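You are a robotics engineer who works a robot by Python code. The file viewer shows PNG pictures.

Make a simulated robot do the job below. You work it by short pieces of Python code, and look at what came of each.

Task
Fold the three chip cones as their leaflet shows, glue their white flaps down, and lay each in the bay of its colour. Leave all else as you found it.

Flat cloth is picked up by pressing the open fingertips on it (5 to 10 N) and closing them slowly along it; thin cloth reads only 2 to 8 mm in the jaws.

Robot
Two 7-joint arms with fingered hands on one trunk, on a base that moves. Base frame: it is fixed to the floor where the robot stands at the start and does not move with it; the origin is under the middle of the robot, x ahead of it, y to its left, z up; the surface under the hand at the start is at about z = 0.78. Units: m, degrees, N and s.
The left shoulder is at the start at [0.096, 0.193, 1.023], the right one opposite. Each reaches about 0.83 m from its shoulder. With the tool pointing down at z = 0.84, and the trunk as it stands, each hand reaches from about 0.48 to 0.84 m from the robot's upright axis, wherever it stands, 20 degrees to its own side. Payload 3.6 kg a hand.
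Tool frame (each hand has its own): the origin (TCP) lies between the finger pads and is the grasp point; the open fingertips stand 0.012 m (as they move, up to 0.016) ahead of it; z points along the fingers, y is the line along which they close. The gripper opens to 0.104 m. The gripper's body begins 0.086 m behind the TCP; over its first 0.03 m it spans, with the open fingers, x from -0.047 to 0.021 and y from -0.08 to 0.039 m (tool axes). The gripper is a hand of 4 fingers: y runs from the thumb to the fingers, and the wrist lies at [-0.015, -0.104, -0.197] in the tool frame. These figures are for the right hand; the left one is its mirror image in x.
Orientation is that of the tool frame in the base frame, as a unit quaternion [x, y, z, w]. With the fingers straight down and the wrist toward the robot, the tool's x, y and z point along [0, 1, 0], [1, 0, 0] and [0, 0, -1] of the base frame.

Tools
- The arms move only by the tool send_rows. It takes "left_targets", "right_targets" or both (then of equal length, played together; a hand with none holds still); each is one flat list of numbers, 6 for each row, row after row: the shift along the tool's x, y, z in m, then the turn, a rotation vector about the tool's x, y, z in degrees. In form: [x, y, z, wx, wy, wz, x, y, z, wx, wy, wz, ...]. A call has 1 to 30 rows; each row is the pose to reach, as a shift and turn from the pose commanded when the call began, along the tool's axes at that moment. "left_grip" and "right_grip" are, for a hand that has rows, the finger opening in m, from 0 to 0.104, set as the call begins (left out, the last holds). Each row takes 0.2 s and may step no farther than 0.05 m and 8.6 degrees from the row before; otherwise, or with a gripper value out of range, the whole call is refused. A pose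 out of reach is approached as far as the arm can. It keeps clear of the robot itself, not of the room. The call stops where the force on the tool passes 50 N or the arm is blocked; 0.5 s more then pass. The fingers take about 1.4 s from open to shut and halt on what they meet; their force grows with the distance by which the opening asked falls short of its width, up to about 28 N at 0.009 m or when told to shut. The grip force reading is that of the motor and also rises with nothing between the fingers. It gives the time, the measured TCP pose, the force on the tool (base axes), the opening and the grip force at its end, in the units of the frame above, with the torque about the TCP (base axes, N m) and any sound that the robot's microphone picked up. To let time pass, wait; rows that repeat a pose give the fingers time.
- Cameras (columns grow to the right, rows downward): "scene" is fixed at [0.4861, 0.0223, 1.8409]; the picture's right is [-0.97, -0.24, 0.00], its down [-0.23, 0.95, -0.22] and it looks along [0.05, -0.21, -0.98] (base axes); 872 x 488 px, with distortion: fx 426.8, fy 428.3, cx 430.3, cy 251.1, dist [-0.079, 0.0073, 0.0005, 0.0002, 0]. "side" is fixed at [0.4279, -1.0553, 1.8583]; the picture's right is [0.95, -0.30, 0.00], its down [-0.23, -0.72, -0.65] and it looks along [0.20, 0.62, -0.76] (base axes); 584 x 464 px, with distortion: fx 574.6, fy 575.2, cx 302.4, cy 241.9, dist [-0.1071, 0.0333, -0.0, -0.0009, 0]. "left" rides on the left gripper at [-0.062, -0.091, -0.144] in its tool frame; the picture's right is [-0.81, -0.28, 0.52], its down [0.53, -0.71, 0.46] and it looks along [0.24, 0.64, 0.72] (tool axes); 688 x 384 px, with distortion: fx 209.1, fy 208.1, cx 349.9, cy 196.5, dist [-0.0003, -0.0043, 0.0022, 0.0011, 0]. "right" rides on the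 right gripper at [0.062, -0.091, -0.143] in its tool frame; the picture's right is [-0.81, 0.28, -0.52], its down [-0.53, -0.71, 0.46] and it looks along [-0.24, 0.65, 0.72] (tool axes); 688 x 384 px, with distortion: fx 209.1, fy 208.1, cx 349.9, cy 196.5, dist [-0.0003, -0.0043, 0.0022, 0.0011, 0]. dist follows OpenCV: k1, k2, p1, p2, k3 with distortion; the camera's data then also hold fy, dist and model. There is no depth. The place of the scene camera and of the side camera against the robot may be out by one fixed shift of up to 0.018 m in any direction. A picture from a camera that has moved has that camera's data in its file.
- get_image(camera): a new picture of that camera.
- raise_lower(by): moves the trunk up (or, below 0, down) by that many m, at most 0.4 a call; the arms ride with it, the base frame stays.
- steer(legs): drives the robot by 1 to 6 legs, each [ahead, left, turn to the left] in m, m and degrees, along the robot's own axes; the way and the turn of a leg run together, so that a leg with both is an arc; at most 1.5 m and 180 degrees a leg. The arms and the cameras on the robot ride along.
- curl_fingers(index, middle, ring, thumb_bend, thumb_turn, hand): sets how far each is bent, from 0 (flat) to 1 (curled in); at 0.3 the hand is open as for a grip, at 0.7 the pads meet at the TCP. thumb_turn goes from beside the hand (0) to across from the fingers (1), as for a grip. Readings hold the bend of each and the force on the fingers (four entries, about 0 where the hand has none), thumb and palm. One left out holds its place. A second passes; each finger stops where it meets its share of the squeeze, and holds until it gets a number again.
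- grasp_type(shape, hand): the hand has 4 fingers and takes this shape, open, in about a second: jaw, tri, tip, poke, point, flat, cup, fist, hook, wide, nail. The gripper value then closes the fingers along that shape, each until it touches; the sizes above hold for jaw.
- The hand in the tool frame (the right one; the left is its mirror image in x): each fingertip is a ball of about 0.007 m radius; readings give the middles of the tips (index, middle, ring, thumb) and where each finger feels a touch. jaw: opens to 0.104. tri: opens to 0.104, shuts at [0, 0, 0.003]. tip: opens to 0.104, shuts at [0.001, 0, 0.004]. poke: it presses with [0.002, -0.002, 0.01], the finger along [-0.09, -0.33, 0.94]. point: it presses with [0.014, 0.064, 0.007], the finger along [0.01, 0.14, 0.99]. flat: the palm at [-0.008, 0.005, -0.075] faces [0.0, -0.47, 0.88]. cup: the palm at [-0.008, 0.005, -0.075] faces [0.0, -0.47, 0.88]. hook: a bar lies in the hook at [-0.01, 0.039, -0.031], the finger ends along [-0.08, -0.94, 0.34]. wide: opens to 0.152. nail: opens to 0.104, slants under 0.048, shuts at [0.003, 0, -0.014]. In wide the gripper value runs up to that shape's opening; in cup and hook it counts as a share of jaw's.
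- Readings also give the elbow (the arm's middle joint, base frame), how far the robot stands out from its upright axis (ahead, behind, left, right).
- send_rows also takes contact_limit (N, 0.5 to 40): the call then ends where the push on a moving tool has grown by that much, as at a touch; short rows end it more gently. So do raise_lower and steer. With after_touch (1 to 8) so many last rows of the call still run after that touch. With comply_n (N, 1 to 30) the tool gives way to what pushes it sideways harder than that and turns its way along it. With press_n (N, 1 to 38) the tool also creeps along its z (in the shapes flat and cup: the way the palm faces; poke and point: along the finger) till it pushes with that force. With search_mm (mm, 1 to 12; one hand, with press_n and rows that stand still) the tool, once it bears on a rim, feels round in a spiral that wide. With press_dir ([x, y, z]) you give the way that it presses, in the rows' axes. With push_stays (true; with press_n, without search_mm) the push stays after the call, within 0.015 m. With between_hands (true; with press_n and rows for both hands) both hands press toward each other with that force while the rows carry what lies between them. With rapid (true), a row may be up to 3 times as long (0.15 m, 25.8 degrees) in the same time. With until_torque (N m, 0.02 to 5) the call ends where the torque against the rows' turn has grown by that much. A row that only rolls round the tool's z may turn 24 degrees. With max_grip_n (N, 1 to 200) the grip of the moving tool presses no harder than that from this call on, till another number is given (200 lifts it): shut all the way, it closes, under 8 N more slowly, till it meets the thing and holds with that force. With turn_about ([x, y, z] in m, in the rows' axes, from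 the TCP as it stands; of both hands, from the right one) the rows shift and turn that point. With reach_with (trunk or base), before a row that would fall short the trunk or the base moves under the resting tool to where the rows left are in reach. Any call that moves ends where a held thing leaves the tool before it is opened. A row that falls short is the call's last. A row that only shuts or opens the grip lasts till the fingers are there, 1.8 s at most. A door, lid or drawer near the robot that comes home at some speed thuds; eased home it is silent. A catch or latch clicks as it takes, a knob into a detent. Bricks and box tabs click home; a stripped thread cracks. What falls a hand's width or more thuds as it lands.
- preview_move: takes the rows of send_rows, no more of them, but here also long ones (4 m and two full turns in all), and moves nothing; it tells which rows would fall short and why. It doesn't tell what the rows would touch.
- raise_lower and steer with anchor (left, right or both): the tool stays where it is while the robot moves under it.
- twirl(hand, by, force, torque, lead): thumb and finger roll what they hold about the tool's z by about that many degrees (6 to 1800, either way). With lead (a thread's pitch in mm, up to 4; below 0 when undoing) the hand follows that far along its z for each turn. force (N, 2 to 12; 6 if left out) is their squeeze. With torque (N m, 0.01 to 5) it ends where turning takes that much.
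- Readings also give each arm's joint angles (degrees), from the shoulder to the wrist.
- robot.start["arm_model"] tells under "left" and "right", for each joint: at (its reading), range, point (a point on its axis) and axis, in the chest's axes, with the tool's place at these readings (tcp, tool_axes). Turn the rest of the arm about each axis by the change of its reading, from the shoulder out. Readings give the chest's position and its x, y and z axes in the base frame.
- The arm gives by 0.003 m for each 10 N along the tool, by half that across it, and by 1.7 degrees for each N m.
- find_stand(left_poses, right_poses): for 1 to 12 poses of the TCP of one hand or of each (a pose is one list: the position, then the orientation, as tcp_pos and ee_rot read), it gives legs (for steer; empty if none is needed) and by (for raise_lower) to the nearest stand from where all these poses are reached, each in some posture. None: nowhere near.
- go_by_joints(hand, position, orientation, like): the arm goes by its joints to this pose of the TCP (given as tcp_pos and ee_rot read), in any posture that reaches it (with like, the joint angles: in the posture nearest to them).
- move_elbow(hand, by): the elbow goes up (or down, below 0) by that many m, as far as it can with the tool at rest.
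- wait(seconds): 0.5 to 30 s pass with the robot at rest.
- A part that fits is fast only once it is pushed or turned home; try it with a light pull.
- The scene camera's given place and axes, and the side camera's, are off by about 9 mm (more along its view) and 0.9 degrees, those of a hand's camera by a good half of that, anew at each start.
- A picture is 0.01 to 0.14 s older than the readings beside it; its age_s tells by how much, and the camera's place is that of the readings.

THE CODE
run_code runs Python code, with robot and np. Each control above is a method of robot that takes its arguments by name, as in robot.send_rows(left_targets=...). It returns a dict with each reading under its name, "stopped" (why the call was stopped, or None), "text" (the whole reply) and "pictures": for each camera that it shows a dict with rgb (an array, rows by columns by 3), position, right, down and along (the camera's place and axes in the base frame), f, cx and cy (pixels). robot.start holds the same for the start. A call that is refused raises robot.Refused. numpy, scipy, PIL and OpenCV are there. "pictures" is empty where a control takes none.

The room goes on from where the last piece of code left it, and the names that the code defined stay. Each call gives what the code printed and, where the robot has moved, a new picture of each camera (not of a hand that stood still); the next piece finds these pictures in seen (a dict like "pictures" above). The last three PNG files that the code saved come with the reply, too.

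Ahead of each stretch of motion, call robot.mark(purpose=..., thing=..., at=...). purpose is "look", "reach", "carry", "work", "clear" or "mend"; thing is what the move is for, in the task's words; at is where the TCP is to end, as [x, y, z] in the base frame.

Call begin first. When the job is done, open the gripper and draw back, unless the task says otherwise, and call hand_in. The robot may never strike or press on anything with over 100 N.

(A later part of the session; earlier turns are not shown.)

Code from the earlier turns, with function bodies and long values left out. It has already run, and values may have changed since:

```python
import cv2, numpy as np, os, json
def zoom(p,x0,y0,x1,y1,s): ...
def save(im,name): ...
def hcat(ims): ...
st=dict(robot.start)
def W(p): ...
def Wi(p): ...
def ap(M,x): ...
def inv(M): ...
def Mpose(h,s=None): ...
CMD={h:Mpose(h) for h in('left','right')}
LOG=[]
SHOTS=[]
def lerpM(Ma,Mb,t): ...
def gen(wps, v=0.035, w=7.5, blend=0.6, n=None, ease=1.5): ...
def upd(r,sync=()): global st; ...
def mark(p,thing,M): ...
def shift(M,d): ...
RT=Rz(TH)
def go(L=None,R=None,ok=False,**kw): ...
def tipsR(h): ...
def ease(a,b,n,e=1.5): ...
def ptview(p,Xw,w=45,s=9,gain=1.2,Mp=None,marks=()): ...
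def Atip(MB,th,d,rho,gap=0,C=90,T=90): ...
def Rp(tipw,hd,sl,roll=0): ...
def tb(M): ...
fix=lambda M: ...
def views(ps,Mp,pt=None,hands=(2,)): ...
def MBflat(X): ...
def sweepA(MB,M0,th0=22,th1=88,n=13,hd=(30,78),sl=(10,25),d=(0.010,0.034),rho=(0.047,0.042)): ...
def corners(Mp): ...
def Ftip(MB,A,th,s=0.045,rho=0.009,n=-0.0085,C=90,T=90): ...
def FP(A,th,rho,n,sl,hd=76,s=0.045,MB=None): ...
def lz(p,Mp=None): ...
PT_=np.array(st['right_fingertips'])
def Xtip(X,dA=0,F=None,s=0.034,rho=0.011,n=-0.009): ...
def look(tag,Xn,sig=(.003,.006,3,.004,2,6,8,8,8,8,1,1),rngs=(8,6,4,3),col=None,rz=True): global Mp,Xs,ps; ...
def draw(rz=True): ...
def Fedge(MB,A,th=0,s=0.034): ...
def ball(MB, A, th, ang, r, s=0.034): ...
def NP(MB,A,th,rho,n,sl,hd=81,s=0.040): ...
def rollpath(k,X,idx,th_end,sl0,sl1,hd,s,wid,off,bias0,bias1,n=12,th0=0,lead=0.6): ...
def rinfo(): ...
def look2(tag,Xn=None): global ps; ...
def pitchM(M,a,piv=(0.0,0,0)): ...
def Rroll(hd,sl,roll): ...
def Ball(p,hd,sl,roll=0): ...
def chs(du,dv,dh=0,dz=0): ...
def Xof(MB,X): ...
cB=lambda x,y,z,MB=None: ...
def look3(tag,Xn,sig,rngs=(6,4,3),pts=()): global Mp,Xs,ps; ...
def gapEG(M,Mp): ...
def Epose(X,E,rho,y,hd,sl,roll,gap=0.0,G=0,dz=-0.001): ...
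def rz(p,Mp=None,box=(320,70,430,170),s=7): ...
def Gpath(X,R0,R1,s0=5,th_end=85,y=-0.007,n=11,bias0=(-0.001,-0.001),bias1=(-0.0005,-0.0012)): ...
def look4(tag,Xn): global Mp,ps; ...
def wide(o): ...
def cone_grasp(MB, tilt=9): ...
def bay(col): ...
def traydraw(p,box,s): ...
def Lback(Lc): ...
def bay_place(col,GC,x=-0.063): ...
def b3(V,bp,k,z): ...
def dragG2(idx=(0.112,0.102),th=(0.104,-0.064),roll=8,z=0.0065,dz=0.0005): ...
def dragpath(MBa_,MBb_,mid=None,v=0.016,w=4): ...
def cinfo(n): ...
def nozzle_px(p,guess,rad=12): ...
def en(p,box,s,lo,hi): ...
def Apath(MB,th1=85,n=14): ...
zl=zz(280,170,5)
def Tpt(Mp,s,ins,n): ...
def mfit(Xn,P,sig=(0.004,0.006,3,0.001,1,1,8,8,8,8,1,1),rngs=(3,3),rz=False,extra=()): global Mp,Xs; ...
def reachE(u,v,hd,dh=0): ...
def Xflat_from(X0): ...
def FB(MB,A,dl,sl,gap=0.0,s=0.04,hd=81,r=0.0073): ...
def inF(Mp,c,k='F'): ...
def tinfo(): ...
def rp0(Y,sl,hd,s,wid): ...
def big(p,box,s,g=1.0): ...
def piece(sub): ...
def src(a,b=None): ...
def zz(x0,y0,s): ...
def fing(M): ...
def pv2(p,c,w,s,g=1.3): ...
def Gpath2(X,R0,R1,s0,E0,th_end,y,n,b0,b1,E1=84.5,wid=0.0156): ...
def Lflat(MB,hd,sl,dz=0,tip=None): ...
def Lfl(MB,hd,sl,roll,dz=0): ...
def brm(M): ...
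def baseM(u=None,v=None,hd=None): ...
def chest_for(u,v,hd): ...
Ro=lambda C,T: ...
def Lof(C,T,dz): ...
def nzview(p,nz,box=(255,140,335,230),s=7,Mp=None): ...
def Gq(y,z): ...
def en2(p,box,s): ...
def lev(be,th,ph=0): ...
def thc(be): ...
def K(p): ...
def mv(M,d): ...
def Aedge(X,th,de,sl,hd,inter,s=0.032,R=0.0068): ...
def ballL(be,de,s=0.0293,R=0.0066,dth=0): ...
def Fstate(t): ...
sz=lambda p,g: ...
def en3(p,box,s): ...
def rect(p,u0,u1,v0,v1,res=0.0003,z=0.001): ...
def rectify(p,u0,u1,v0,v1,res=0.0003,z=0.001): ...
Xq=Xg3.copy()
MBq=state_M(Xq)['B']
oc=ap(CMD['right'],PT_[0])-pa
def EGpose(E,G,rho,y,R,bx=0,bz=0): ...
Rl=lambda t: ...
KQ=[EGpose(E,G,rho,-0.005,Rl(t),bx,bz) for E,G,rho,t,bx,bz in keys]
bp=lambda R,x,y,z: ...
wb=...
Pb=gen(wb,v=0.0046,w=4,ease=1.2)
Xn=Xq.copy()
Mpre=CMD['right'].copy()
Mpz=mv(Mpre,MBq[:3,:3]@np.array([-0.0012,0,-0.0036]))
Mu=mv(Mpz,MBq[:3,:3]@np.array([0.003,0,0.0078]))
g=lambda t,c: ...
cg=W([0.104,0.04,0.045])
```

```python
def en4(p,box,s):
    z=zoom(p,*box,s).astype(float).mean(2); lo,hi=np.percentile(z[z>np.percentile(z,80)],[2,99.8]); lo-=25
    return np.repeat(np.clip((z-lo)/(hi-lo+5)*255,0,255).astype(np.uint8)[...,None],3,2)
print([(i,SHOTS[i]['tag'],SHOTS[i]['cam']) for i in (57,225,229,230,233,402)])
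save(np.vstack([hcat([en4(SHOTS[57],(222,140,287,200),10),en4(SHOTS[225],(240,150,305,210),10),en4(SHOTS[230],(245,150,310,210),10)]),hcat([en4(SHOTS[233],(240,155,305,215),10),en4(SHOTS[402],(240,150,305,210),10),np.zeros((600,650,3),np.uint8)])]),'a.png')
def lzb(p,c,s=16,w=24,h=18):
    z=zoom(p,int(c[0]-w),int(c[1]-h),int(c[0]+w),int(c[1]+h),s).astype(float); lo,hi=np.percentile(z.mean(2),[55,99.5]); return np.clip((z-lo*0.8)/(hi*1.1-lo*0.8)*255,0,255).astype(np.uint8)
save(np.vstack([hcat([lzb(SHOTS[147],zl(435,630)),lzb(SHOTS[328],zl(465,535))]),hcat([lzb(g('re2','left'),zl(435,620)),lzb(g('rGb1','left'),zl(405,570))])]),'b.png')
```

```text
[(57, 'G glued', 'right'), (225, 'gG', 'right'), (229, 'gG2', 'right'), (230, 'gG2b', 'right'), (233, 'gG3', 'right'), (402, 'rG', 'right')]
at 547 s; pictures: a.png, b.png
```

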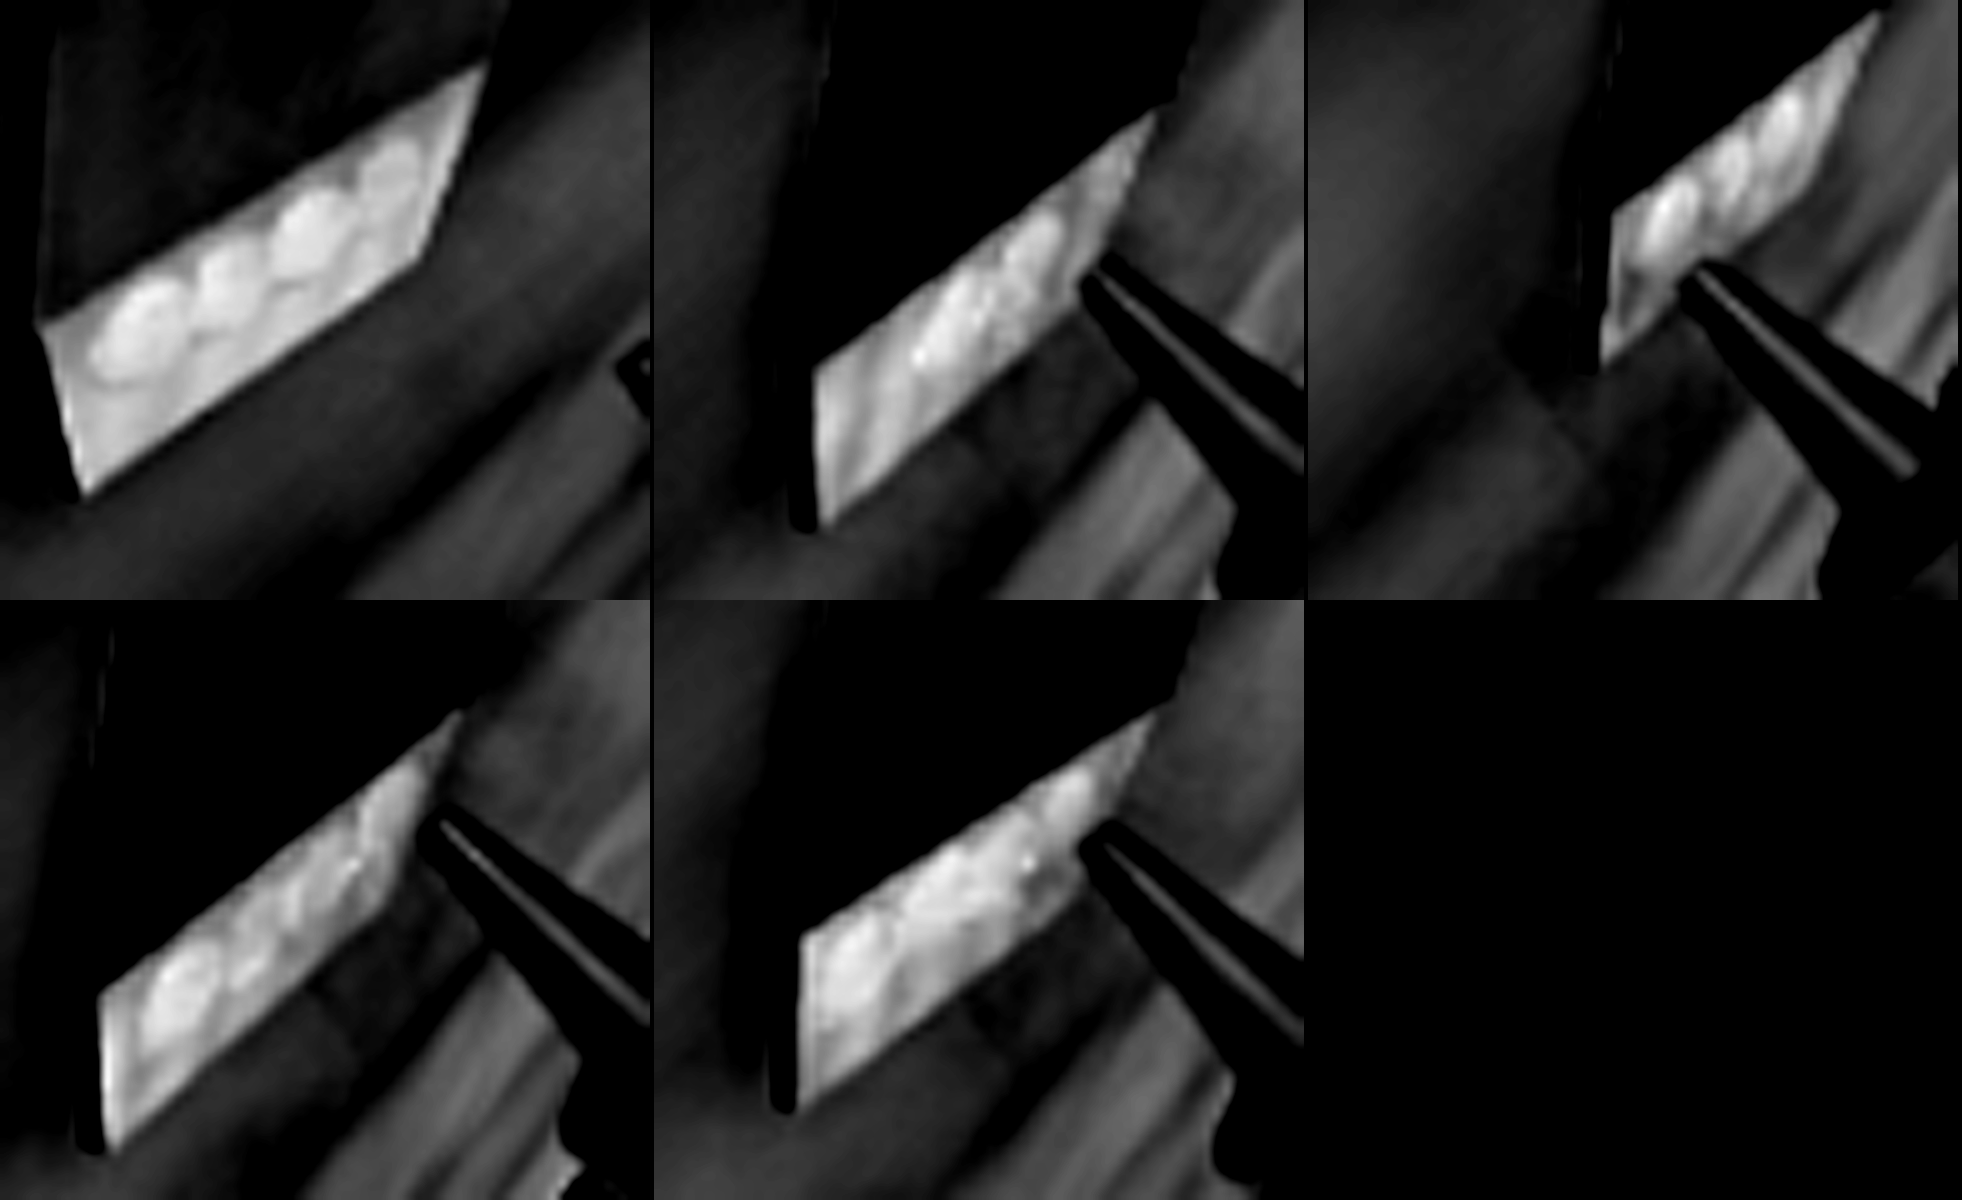

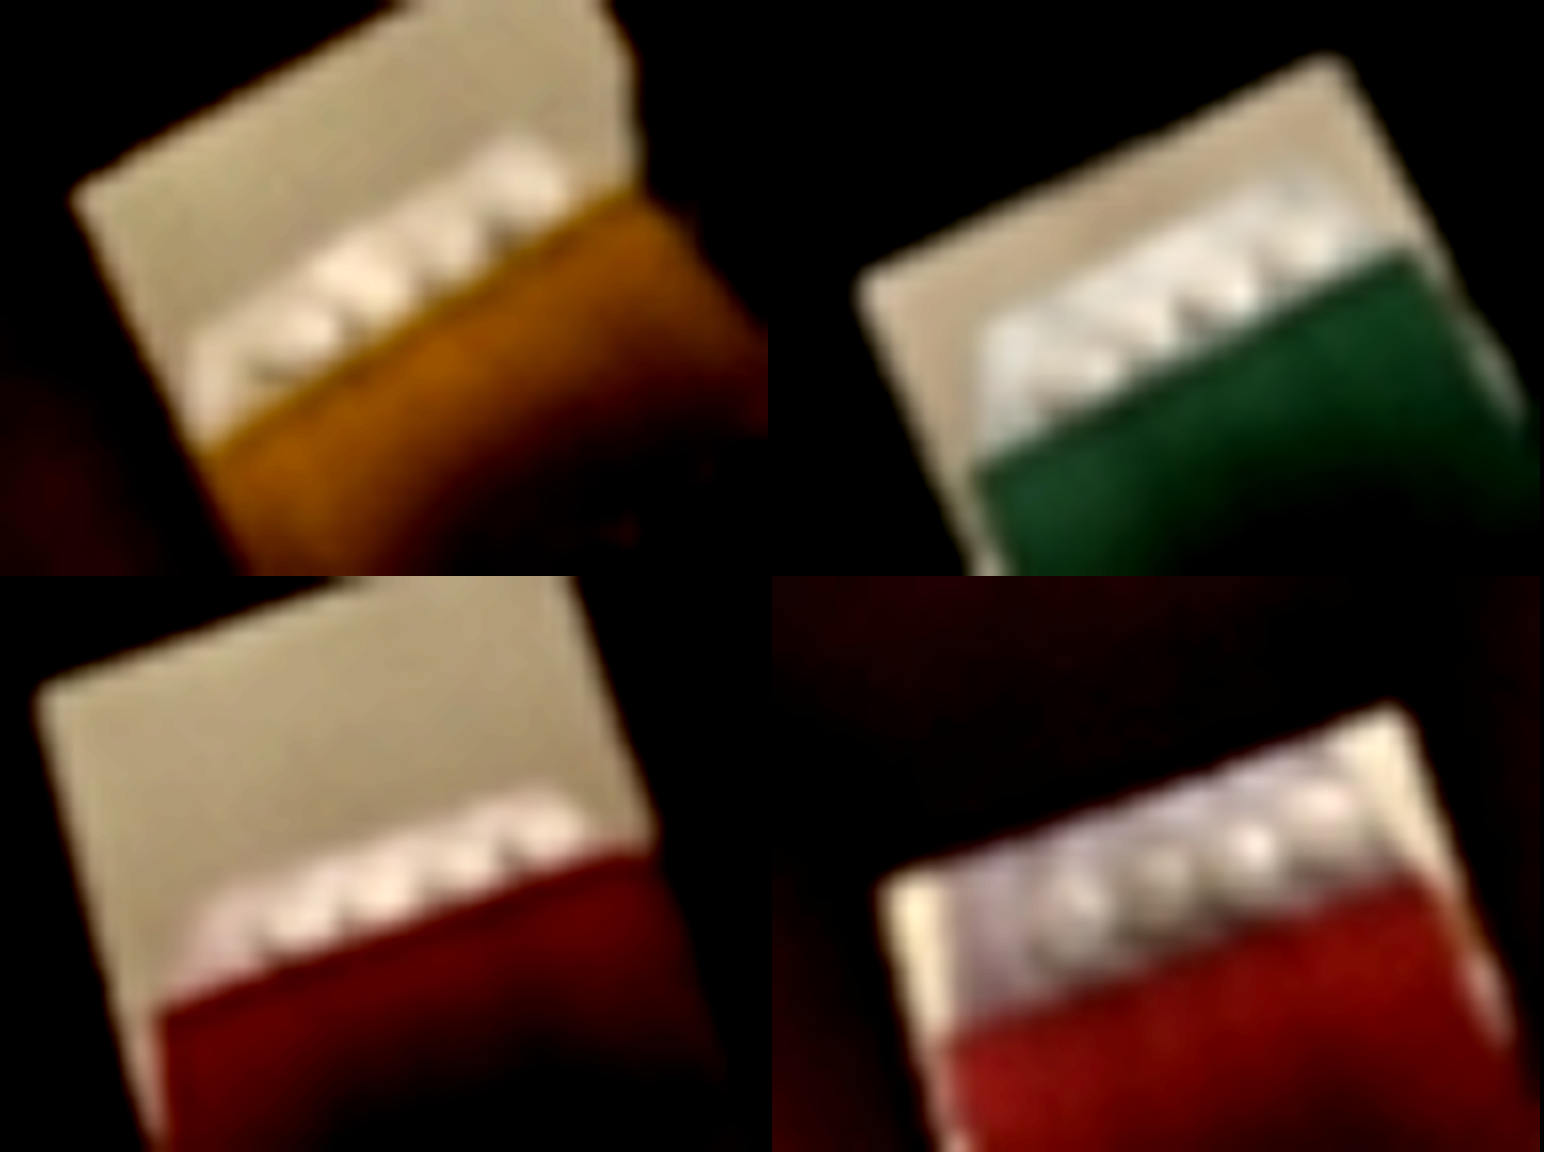

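```python
import re
keys=set()
for l in LOG: keys|=set(l.keys())
print(keys-set(LOG[-1].keys()))
for i,l in enumerate(LOG):
    t=l.get('text','')
    m=[x for x in t.split('\n') if re.search('sound|hear|micro|click|thud|crack|tear',x,re.I)]
    if m: print(i,l['time_s'],m)
print(LOG[206]['text'])
for i in (73,74,75,76,139,140,141,203,204,205,208,209,210,211):
    l=LOG[i]; Mr=Mpose('right',l); tc=l.get('right_touch'); t=np.array(l['right_fingertips'][0])
    print(i,l['time_s'],'tip',t,'ball',(Wi(ap(Mr,t))*1e3).round(1),'touch',None if not tc or tc[0] is None else (Wi(ap(Mr,tc[0]))*1e3).round(1),'ff',l['right_finger forces'][0],'Rf',np.round(np.array(l['right_wrist_force'])@RT,1),'Lf',np.round(np.array(l['left_wrist_force'])@RT,1),tb(Mpose('left',l)))
```

```text
{'stopped in row 4 (right hand)', 'stopped in row 3 (right hand)', 'stopped in row 5 (right hand)', 'left_mean force', 'stopped in row 2 (left hand)', 'right_still pressing with', "left joints allow a turn about the tool's z of", 'right_mean force', 'stopped in row 6 (right hand)', 'stopped in row 4 (left hand)'}
time_s: 527.1
left_tcp_pos: [0.3083, 0.0536, 0.8446]
left_ee_rot: [0.592, 0.488, 0.368, 0.526]
left_wrist_force: [-0.3, -0.6, 7.8]
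left_wrist_torque: [0.03, -0.03, -0.01]
left_opening: 0.0
left_grasp_force: 12.1
left_shape: jaw
left_bend: [0.66, 0.7, 0.7, 0.7, 1.0]
left_finger forces: [12.0, 3.3, 2.0, 0.0, 10.1, 0.0]
left_fingertips: [[-0.0045, 0.0063, 0.0047], [0.0119, 0.0066, 0.0031], [0.0281, 0.0063, 0.0004], [0.0013, -0.005, 0.003]]
left_touch: [[-0.0039, 0.0013, 0.0049], [0.0107, 0.0011, 0.0035], [0.0286, 0.001, 0.0006], [0.0005, 0.0002, 0.0028]]
left_joint angles: [93.2, 55.5, -92.3, 101.0, -97.8, -54.2, 166.1]
left_elbow: [-0.1321, 0.2176, 0.9065]
right_tcp_pos: [0.4353, -0.0308, 0.8353]
right_ee_rot: [-0.103, 0.986, -0.067, 0.115]
right_wrist_force: [0.7, -1.1, 0.2]
right_wrist_torque: [0.03, 0.04, 0.0]
right_opening: 0.0382
right_grasp_force: 0.1
right_shape: fingers
right_bend: [0.0, 1.0, 1.0, 0.33, 0.15]
right_finger forces: [0.1, 0.0, 0.1, 0.0, 0.1, 0.0]
right_fingertips: [[0.012, 0.0957, -0.0253], [-0.0106, -0.0075, -0.0579], [-0.0254, -0.0099, -0.0627], [0.0394, 0.057, -0.0469]]
right_joint angles: [124.4, 13.1, -78.0, 52.7, 91.6, -69.2, -45.9]
right_elbow: [0.2589, -0.3443, 1.0088]
right joints allow a turn about the tool's z of: [150.0, -20.0]
trunk travel left (down, up): [-0.248, 0.288]
robot x, y, heading: [-0.205, -0.285, 22.4]
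stands out: [0.725, 0.292, 0.5, 0.309]
chest position: [-0.1324, -0.2531, 1.0315]
chest axes: [[0.7385, 0.3073, -0.6001], [-0.3842, 0.9233, 0.0001], [0.5541, 0.2305, 0.7999]]
73 178.4 tip [ 0.0109  0.097  -0.0249] ball [100.8  40.2  53.4] touch [98.2 40.6 49.5] ff 1.1 Rf [-0.2  0.6  0.7] Lf [-0.7  1.   3.2] [14.8 50.4 60.8]
74 179.4 tip [ 0.0112  0.0971 -0.0264] ball [100.4  40.4  52.5] touch [99.4 40.4 47.8] ff 1.5 Rf [ 1.1 -0.3  1.7] Lf [-0.1 -0.2  2.7] [14.9 50.4 60.7]
75 187.4 tip [ 0.0112  0.0971 -0.0264] ball [100.2  40.3  52.7] touch [99.9 40.8 48.1] ff 1.6 Rf [-0.4 -0.2  2.3] Lf [0.2 0.4 2. ] [15.1 50.8 60.6]
76 188.2 tip [ 0.0129  0.0956 -0.0248] ball [101.3  36.3  58.6] touch None ff 0.0 Rf [-0.1 -0.3  0.3] Lf [-0.6  0.2  3.6] [15.2 50.7 60.6]
139 353.6 tip [ 0.0111  0.0981 -0.0265] ball [104.6  30.7  55.3] touch [102.4  29.8  51.6] ff 1.0 Rf [ 0.2 -0.5  1.4] Lf [-0.5  0.   5.1] [14.8 52.  63.1]
140 354.4 tip [ 0.0108  0.097  -0.0268] ball [103.3  29.9  51.2] touch [103.2  31.1  47.1] ff 2.5 Rf [ 1.  -0.7  2.7] Lf [-0.1  0.2  4.5] [14.8 52.  63.1]
141 362.4 tip [ 0.0111  0.0991 -0.0282] ball [102.7  32.6  52.2] touch [102.7  31.9  46.6] ff 2.6 Rf [ 0.6 -0.1  2.3] Lf [0.3 0.6 4.6] [14.7 52.1 63.1]
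203 517.3 tip [ 0.0105  0.0955 -0.0254] ball [104.4  35.3  56. ] touch [102.2  36.4  50.6] ff 1.1 Rf [0.3 0.6 0.5] Lf [-1.4  0.7  7. ] [12.7 50.8 64.4]
204 518.2 tip [ 0.0107  0.0961 -0.0259] ball [102.7  36.3  50.7] touch [102.4  37.8  46.2] ff 3.5 Rf [ 1.4 -1.5  3.4] Lf [-0.8 -0.6  7.3] [12.7 50.8 64.4]
205 526.2 tip [ 0.0107  0.0961 -0.0259] ball [102.7  36.4  50.4] touch [102.2  37.2  46.4] ff 3.0 Rf [0.4 0.4 2.6] Lf [-1.  -0.7  6.9] [12.6 50.7 64.6]
208 532.0 tip [ 0.0116  0.0958 -0.0247] ball [102.9  37.7  55.4] touch [102.3  38.7  50.4] ff 1.2 Rf [-0.5  0.5  1.1] Lf [-0.1  0.7  8.1] [13.1 50.8 64.6]
209 532.9 tip [ 0.0112  0.0973 -0.0261] ball [100.8  37.9  53.3] touch [100.   38.4  47.8] ff 2.3 Rf [ 0.8 -1.   3.4] Lf [-0.4 -0.3  7.5] [13.1 50.8 64.6]
210 545.9 tip [ 0.0112  0.0973 -0.0261] ball [100.5  38.   53.2] touch [99.6 37.8 48. ] ff 2.3 Rf [ 1.1 -0.7  3. ] Lf [-0.1 -0.2  6.8] [13.1 50.9 64.5]
211 546.9 tip [ 0.0114  0.0962 -0.0251] ball [103.   37.5  57.9] touch [100.2  36.9  52.3] ff 0.3 Rf [-0.1 -0.2 -0.5] Lf [-1.1  0.2  7.3] [13.1 50.9 64.5]
at 547 s; pictures: none, as the robot has not moved
```

```python
Mp3=mv(Mpz,MBq[:3,:3]@np.array([0.0008,0.0025,-0.0035]))
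L0=CMD['left'].copy(); L1=shift(L0,[0,0,0.0018])
PR=gen([CMD['right'],mv(Mpz,MBq[:3,:3]@np.array([0.0008,0.002,0.002])),Mp3],n=5,ease=1.2); PL=[lerpM(L0,L1,t) for t in ease(0,1,5)]
mark('mend','red chip cone: press small white flap',Mp3)
r=go(L=PL,R=PR); tinfo(); print((ap(inv(MBq),ap(Mpose('right'),tipsR('right')[0]))*1e3).round(1),st['time_s'])
r=upd(robot.wait(seconds=10)); tinfo(); print((ap(inv(MBq),ap(Mpose('right'),tipsR('right')[0]))*1e3).round(1),st['time_s'],st['right_wrist_force'],st['left_wrist_force'])
look4('rGb5',Xn)
```

```text
t 548.3 stopped: None
 left: uvz [13.2 49.3 64.3] err [ 0.2 -0.9  1.9] 0.1deg F [ 0.8 -1.2  4.4] open 0.0 grip 12.1 ff [11.1, 2.2, 1.8, 0.0, 10.9, 0.0] q [93, 56, -92, 101, -98, -54, 166] el [-367.  325.  126.]
 right: uvz [110.6 -59.   42.7] err [0.2 1.4 2.6] 0.7deg F [ 0.4 -1.8  3.9] open 0.0392 grip 2.0 ff [4.2, 0.1, 0.1, 0.0, 0.0, 0.0] q [123, 13, -78, 54, 92, -67, -46] el [-140. -325.  225.]
  left_touch: [[-0.0045, 0.0012, 0.0058], [0.0108, 0.0001, 0.0033], [0.0263, -0.0007, 0.0], [0.0007, -0.0009, 0.0033]] | right_touch: [[0.0129, 0.0975, -0.0219], -, -, -] | left joints allow a turn about the tool's z of: [130.0, -200.0] | right joints allow a turn about the tool's z of: [150.0, -20.0]
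ball [101.4  41.2  52.1] tip [ 0.0112  0.097  -0.0263] ff 4.2 touch along/up/side 2.5 -3.6 1.7
[108.   -0.6  51.6] 548.3
ball [101.9  42.7  52.1] tip [ 0.0111  0.0981 -0.0269] ff 3.5 touch along/up/side 2.3 -4.2 1.5
[108.4   1.   51.6] 558.3 [0.7, 0.4, 3.5] [-0.7, 0.8, 3.7]
box (np.int64(450), np.int64(340), np.int64(510), np.int64(400))
box (np.int64(127), np.int64(165), np.int64(187), np.int64(225))
at 558 s; pictures: scene, right, side, a.png, b.png, c.png
```

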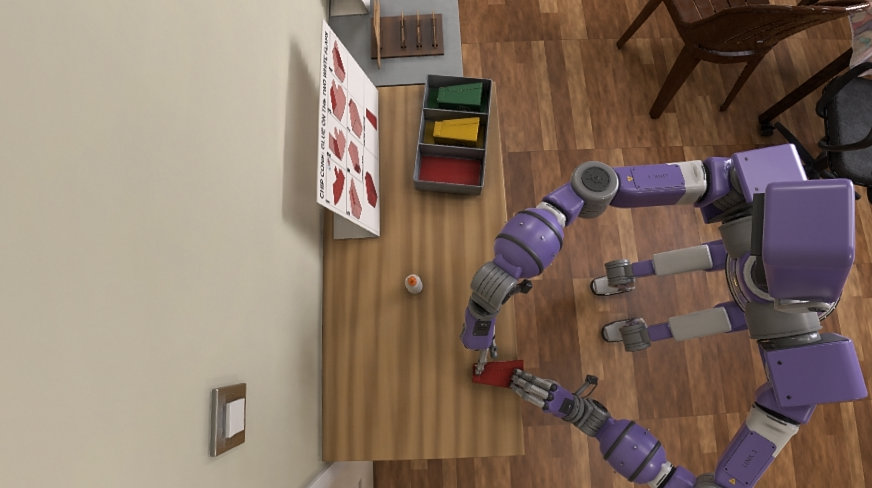

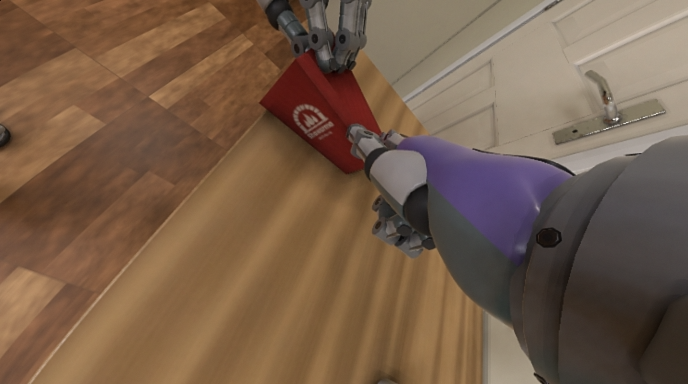

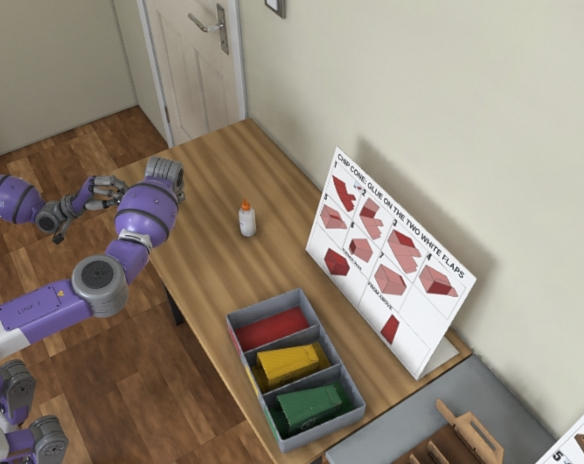

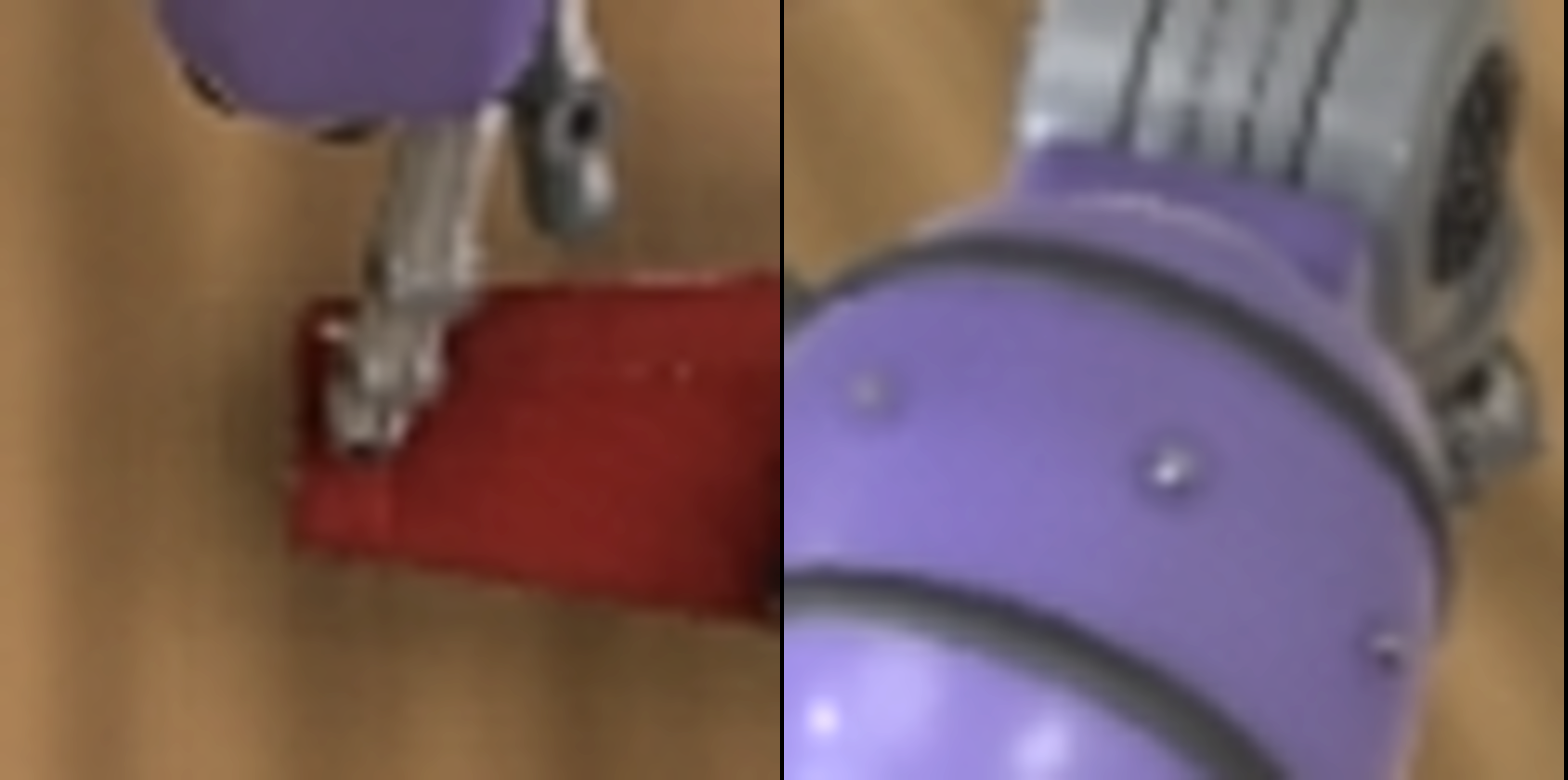

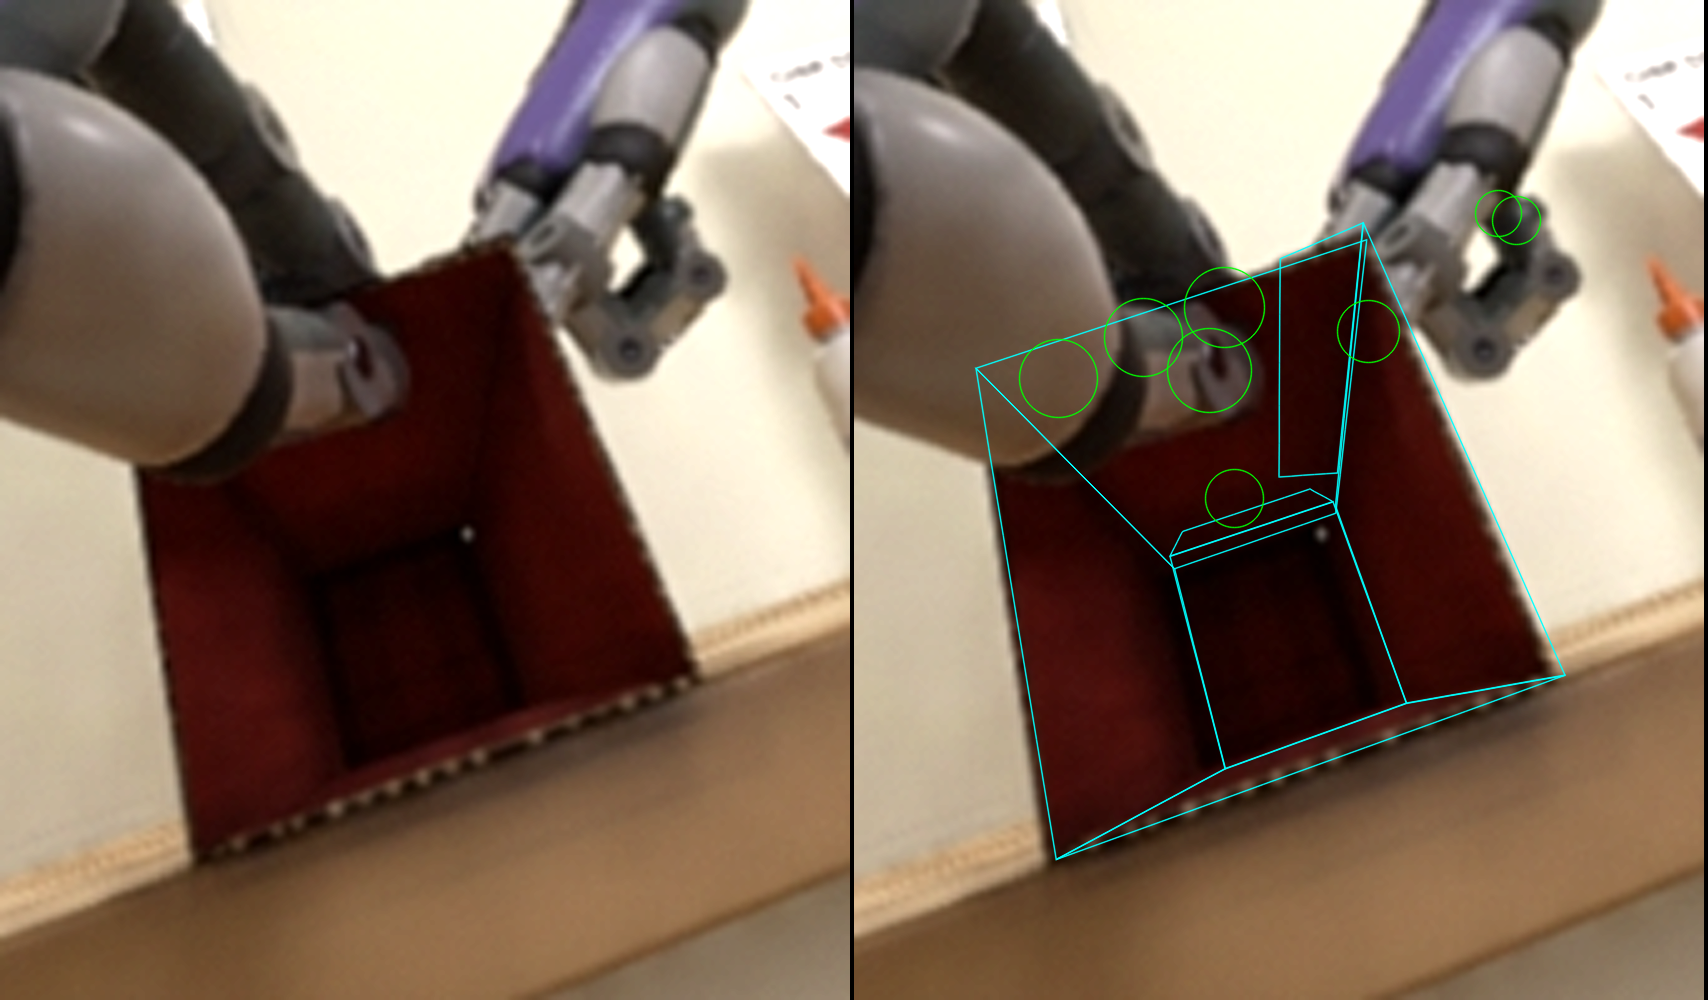

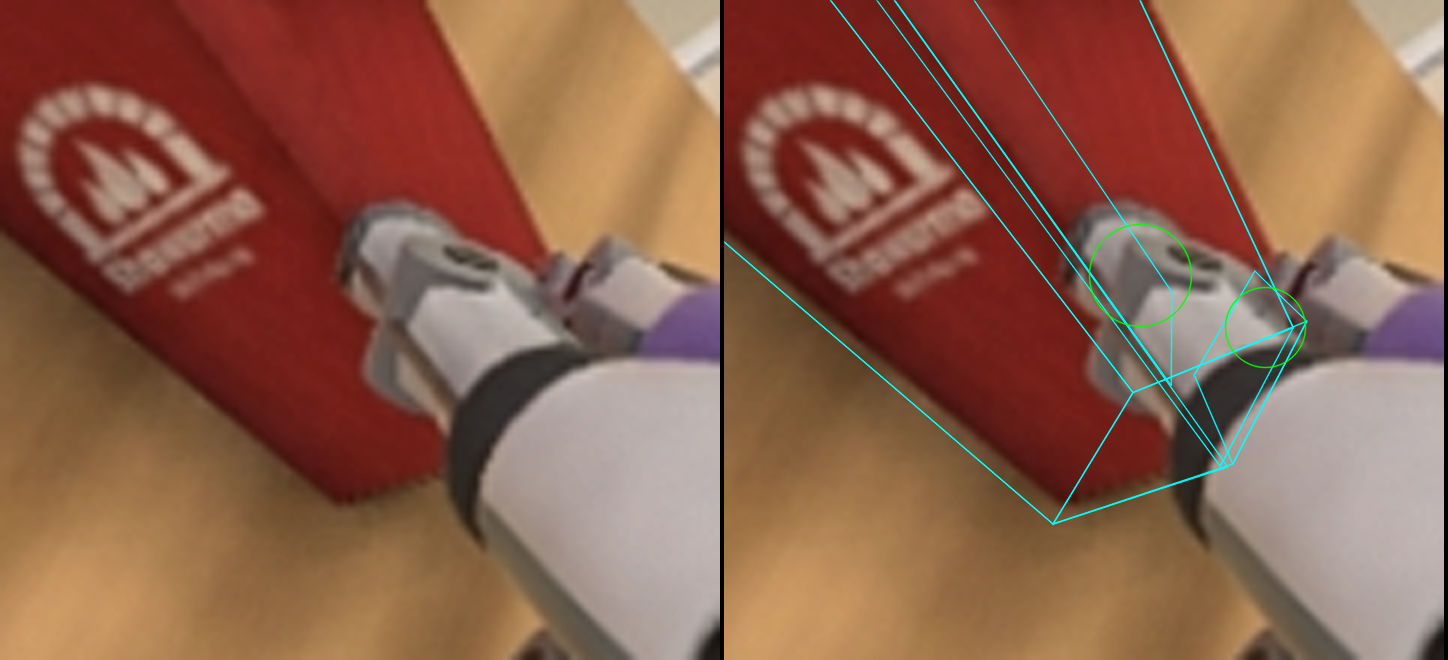

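```python
Mu=mv(Mp3,MBq[:3,:3]@np.array([0.002,-0.001,0.0115]))
mark('clear','red chip cone: small white flap',Mu)
r=go(R=[lerpM(Mp3,Mu,t) for t in (0.2,0.5,0.8,0.97,1)]); tinfo(); print((ap(inv(MBq),ap(Mpose('right'),tipsR('right')[0]))*1e3).round(1),st['time_s'])
look4('rGb6',Xn)
save(hcat([ptview(g(t,'scene'),cg,20,15) for t in ('rGb4','rGb5','rGb6')]),'a.png')
```

```text
t 559.4 stopped: None
 right: uvz [112.8 -61.1  50.3] err [ 0.5  0.5 -1.3] 0.4deg F [0.2 0.4 0.9] open 0.0383 grip 0.1 ff [0.0, 0.0, 0.0, 0.0, 0.0, 0.0] q [124, 13, -78, 52, 92, -69, -46] el [-140. -319.  229.]
  left_touch: [[-0.0043, 0.0011, 0.0048], [0.0105, 0.001, 0.0024], [0.0279, -0.0006, -0.0004], [0.0016, -0.0009, 0.0026]] | right joints allow a turn about the tool's z of: [150.0, -20.0]
ball [102.9  38.1  56.9] tip [ 0.0122  0.0959 -0.0251] ff 0.0 no touch reading
[109.9  -3.5  56.4] 559.4
box (np.int64(450), np.int64(340), np.int64(510), np.int64(400))
box (np.int64(127), np.int64(165), np.int64(187), np.int64(225))
box (np.int64(456), np.int64(349), np.int64(496), np.int64(389))
box (np.int64(456), np.int64(349), np.int64(496), np.int64(389))
box (np.int64(456), np.int64(349), np.int64(496), np.int64(389))
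at 559 s; pictures: scene, right, side, b.png, c.png, a.png
```

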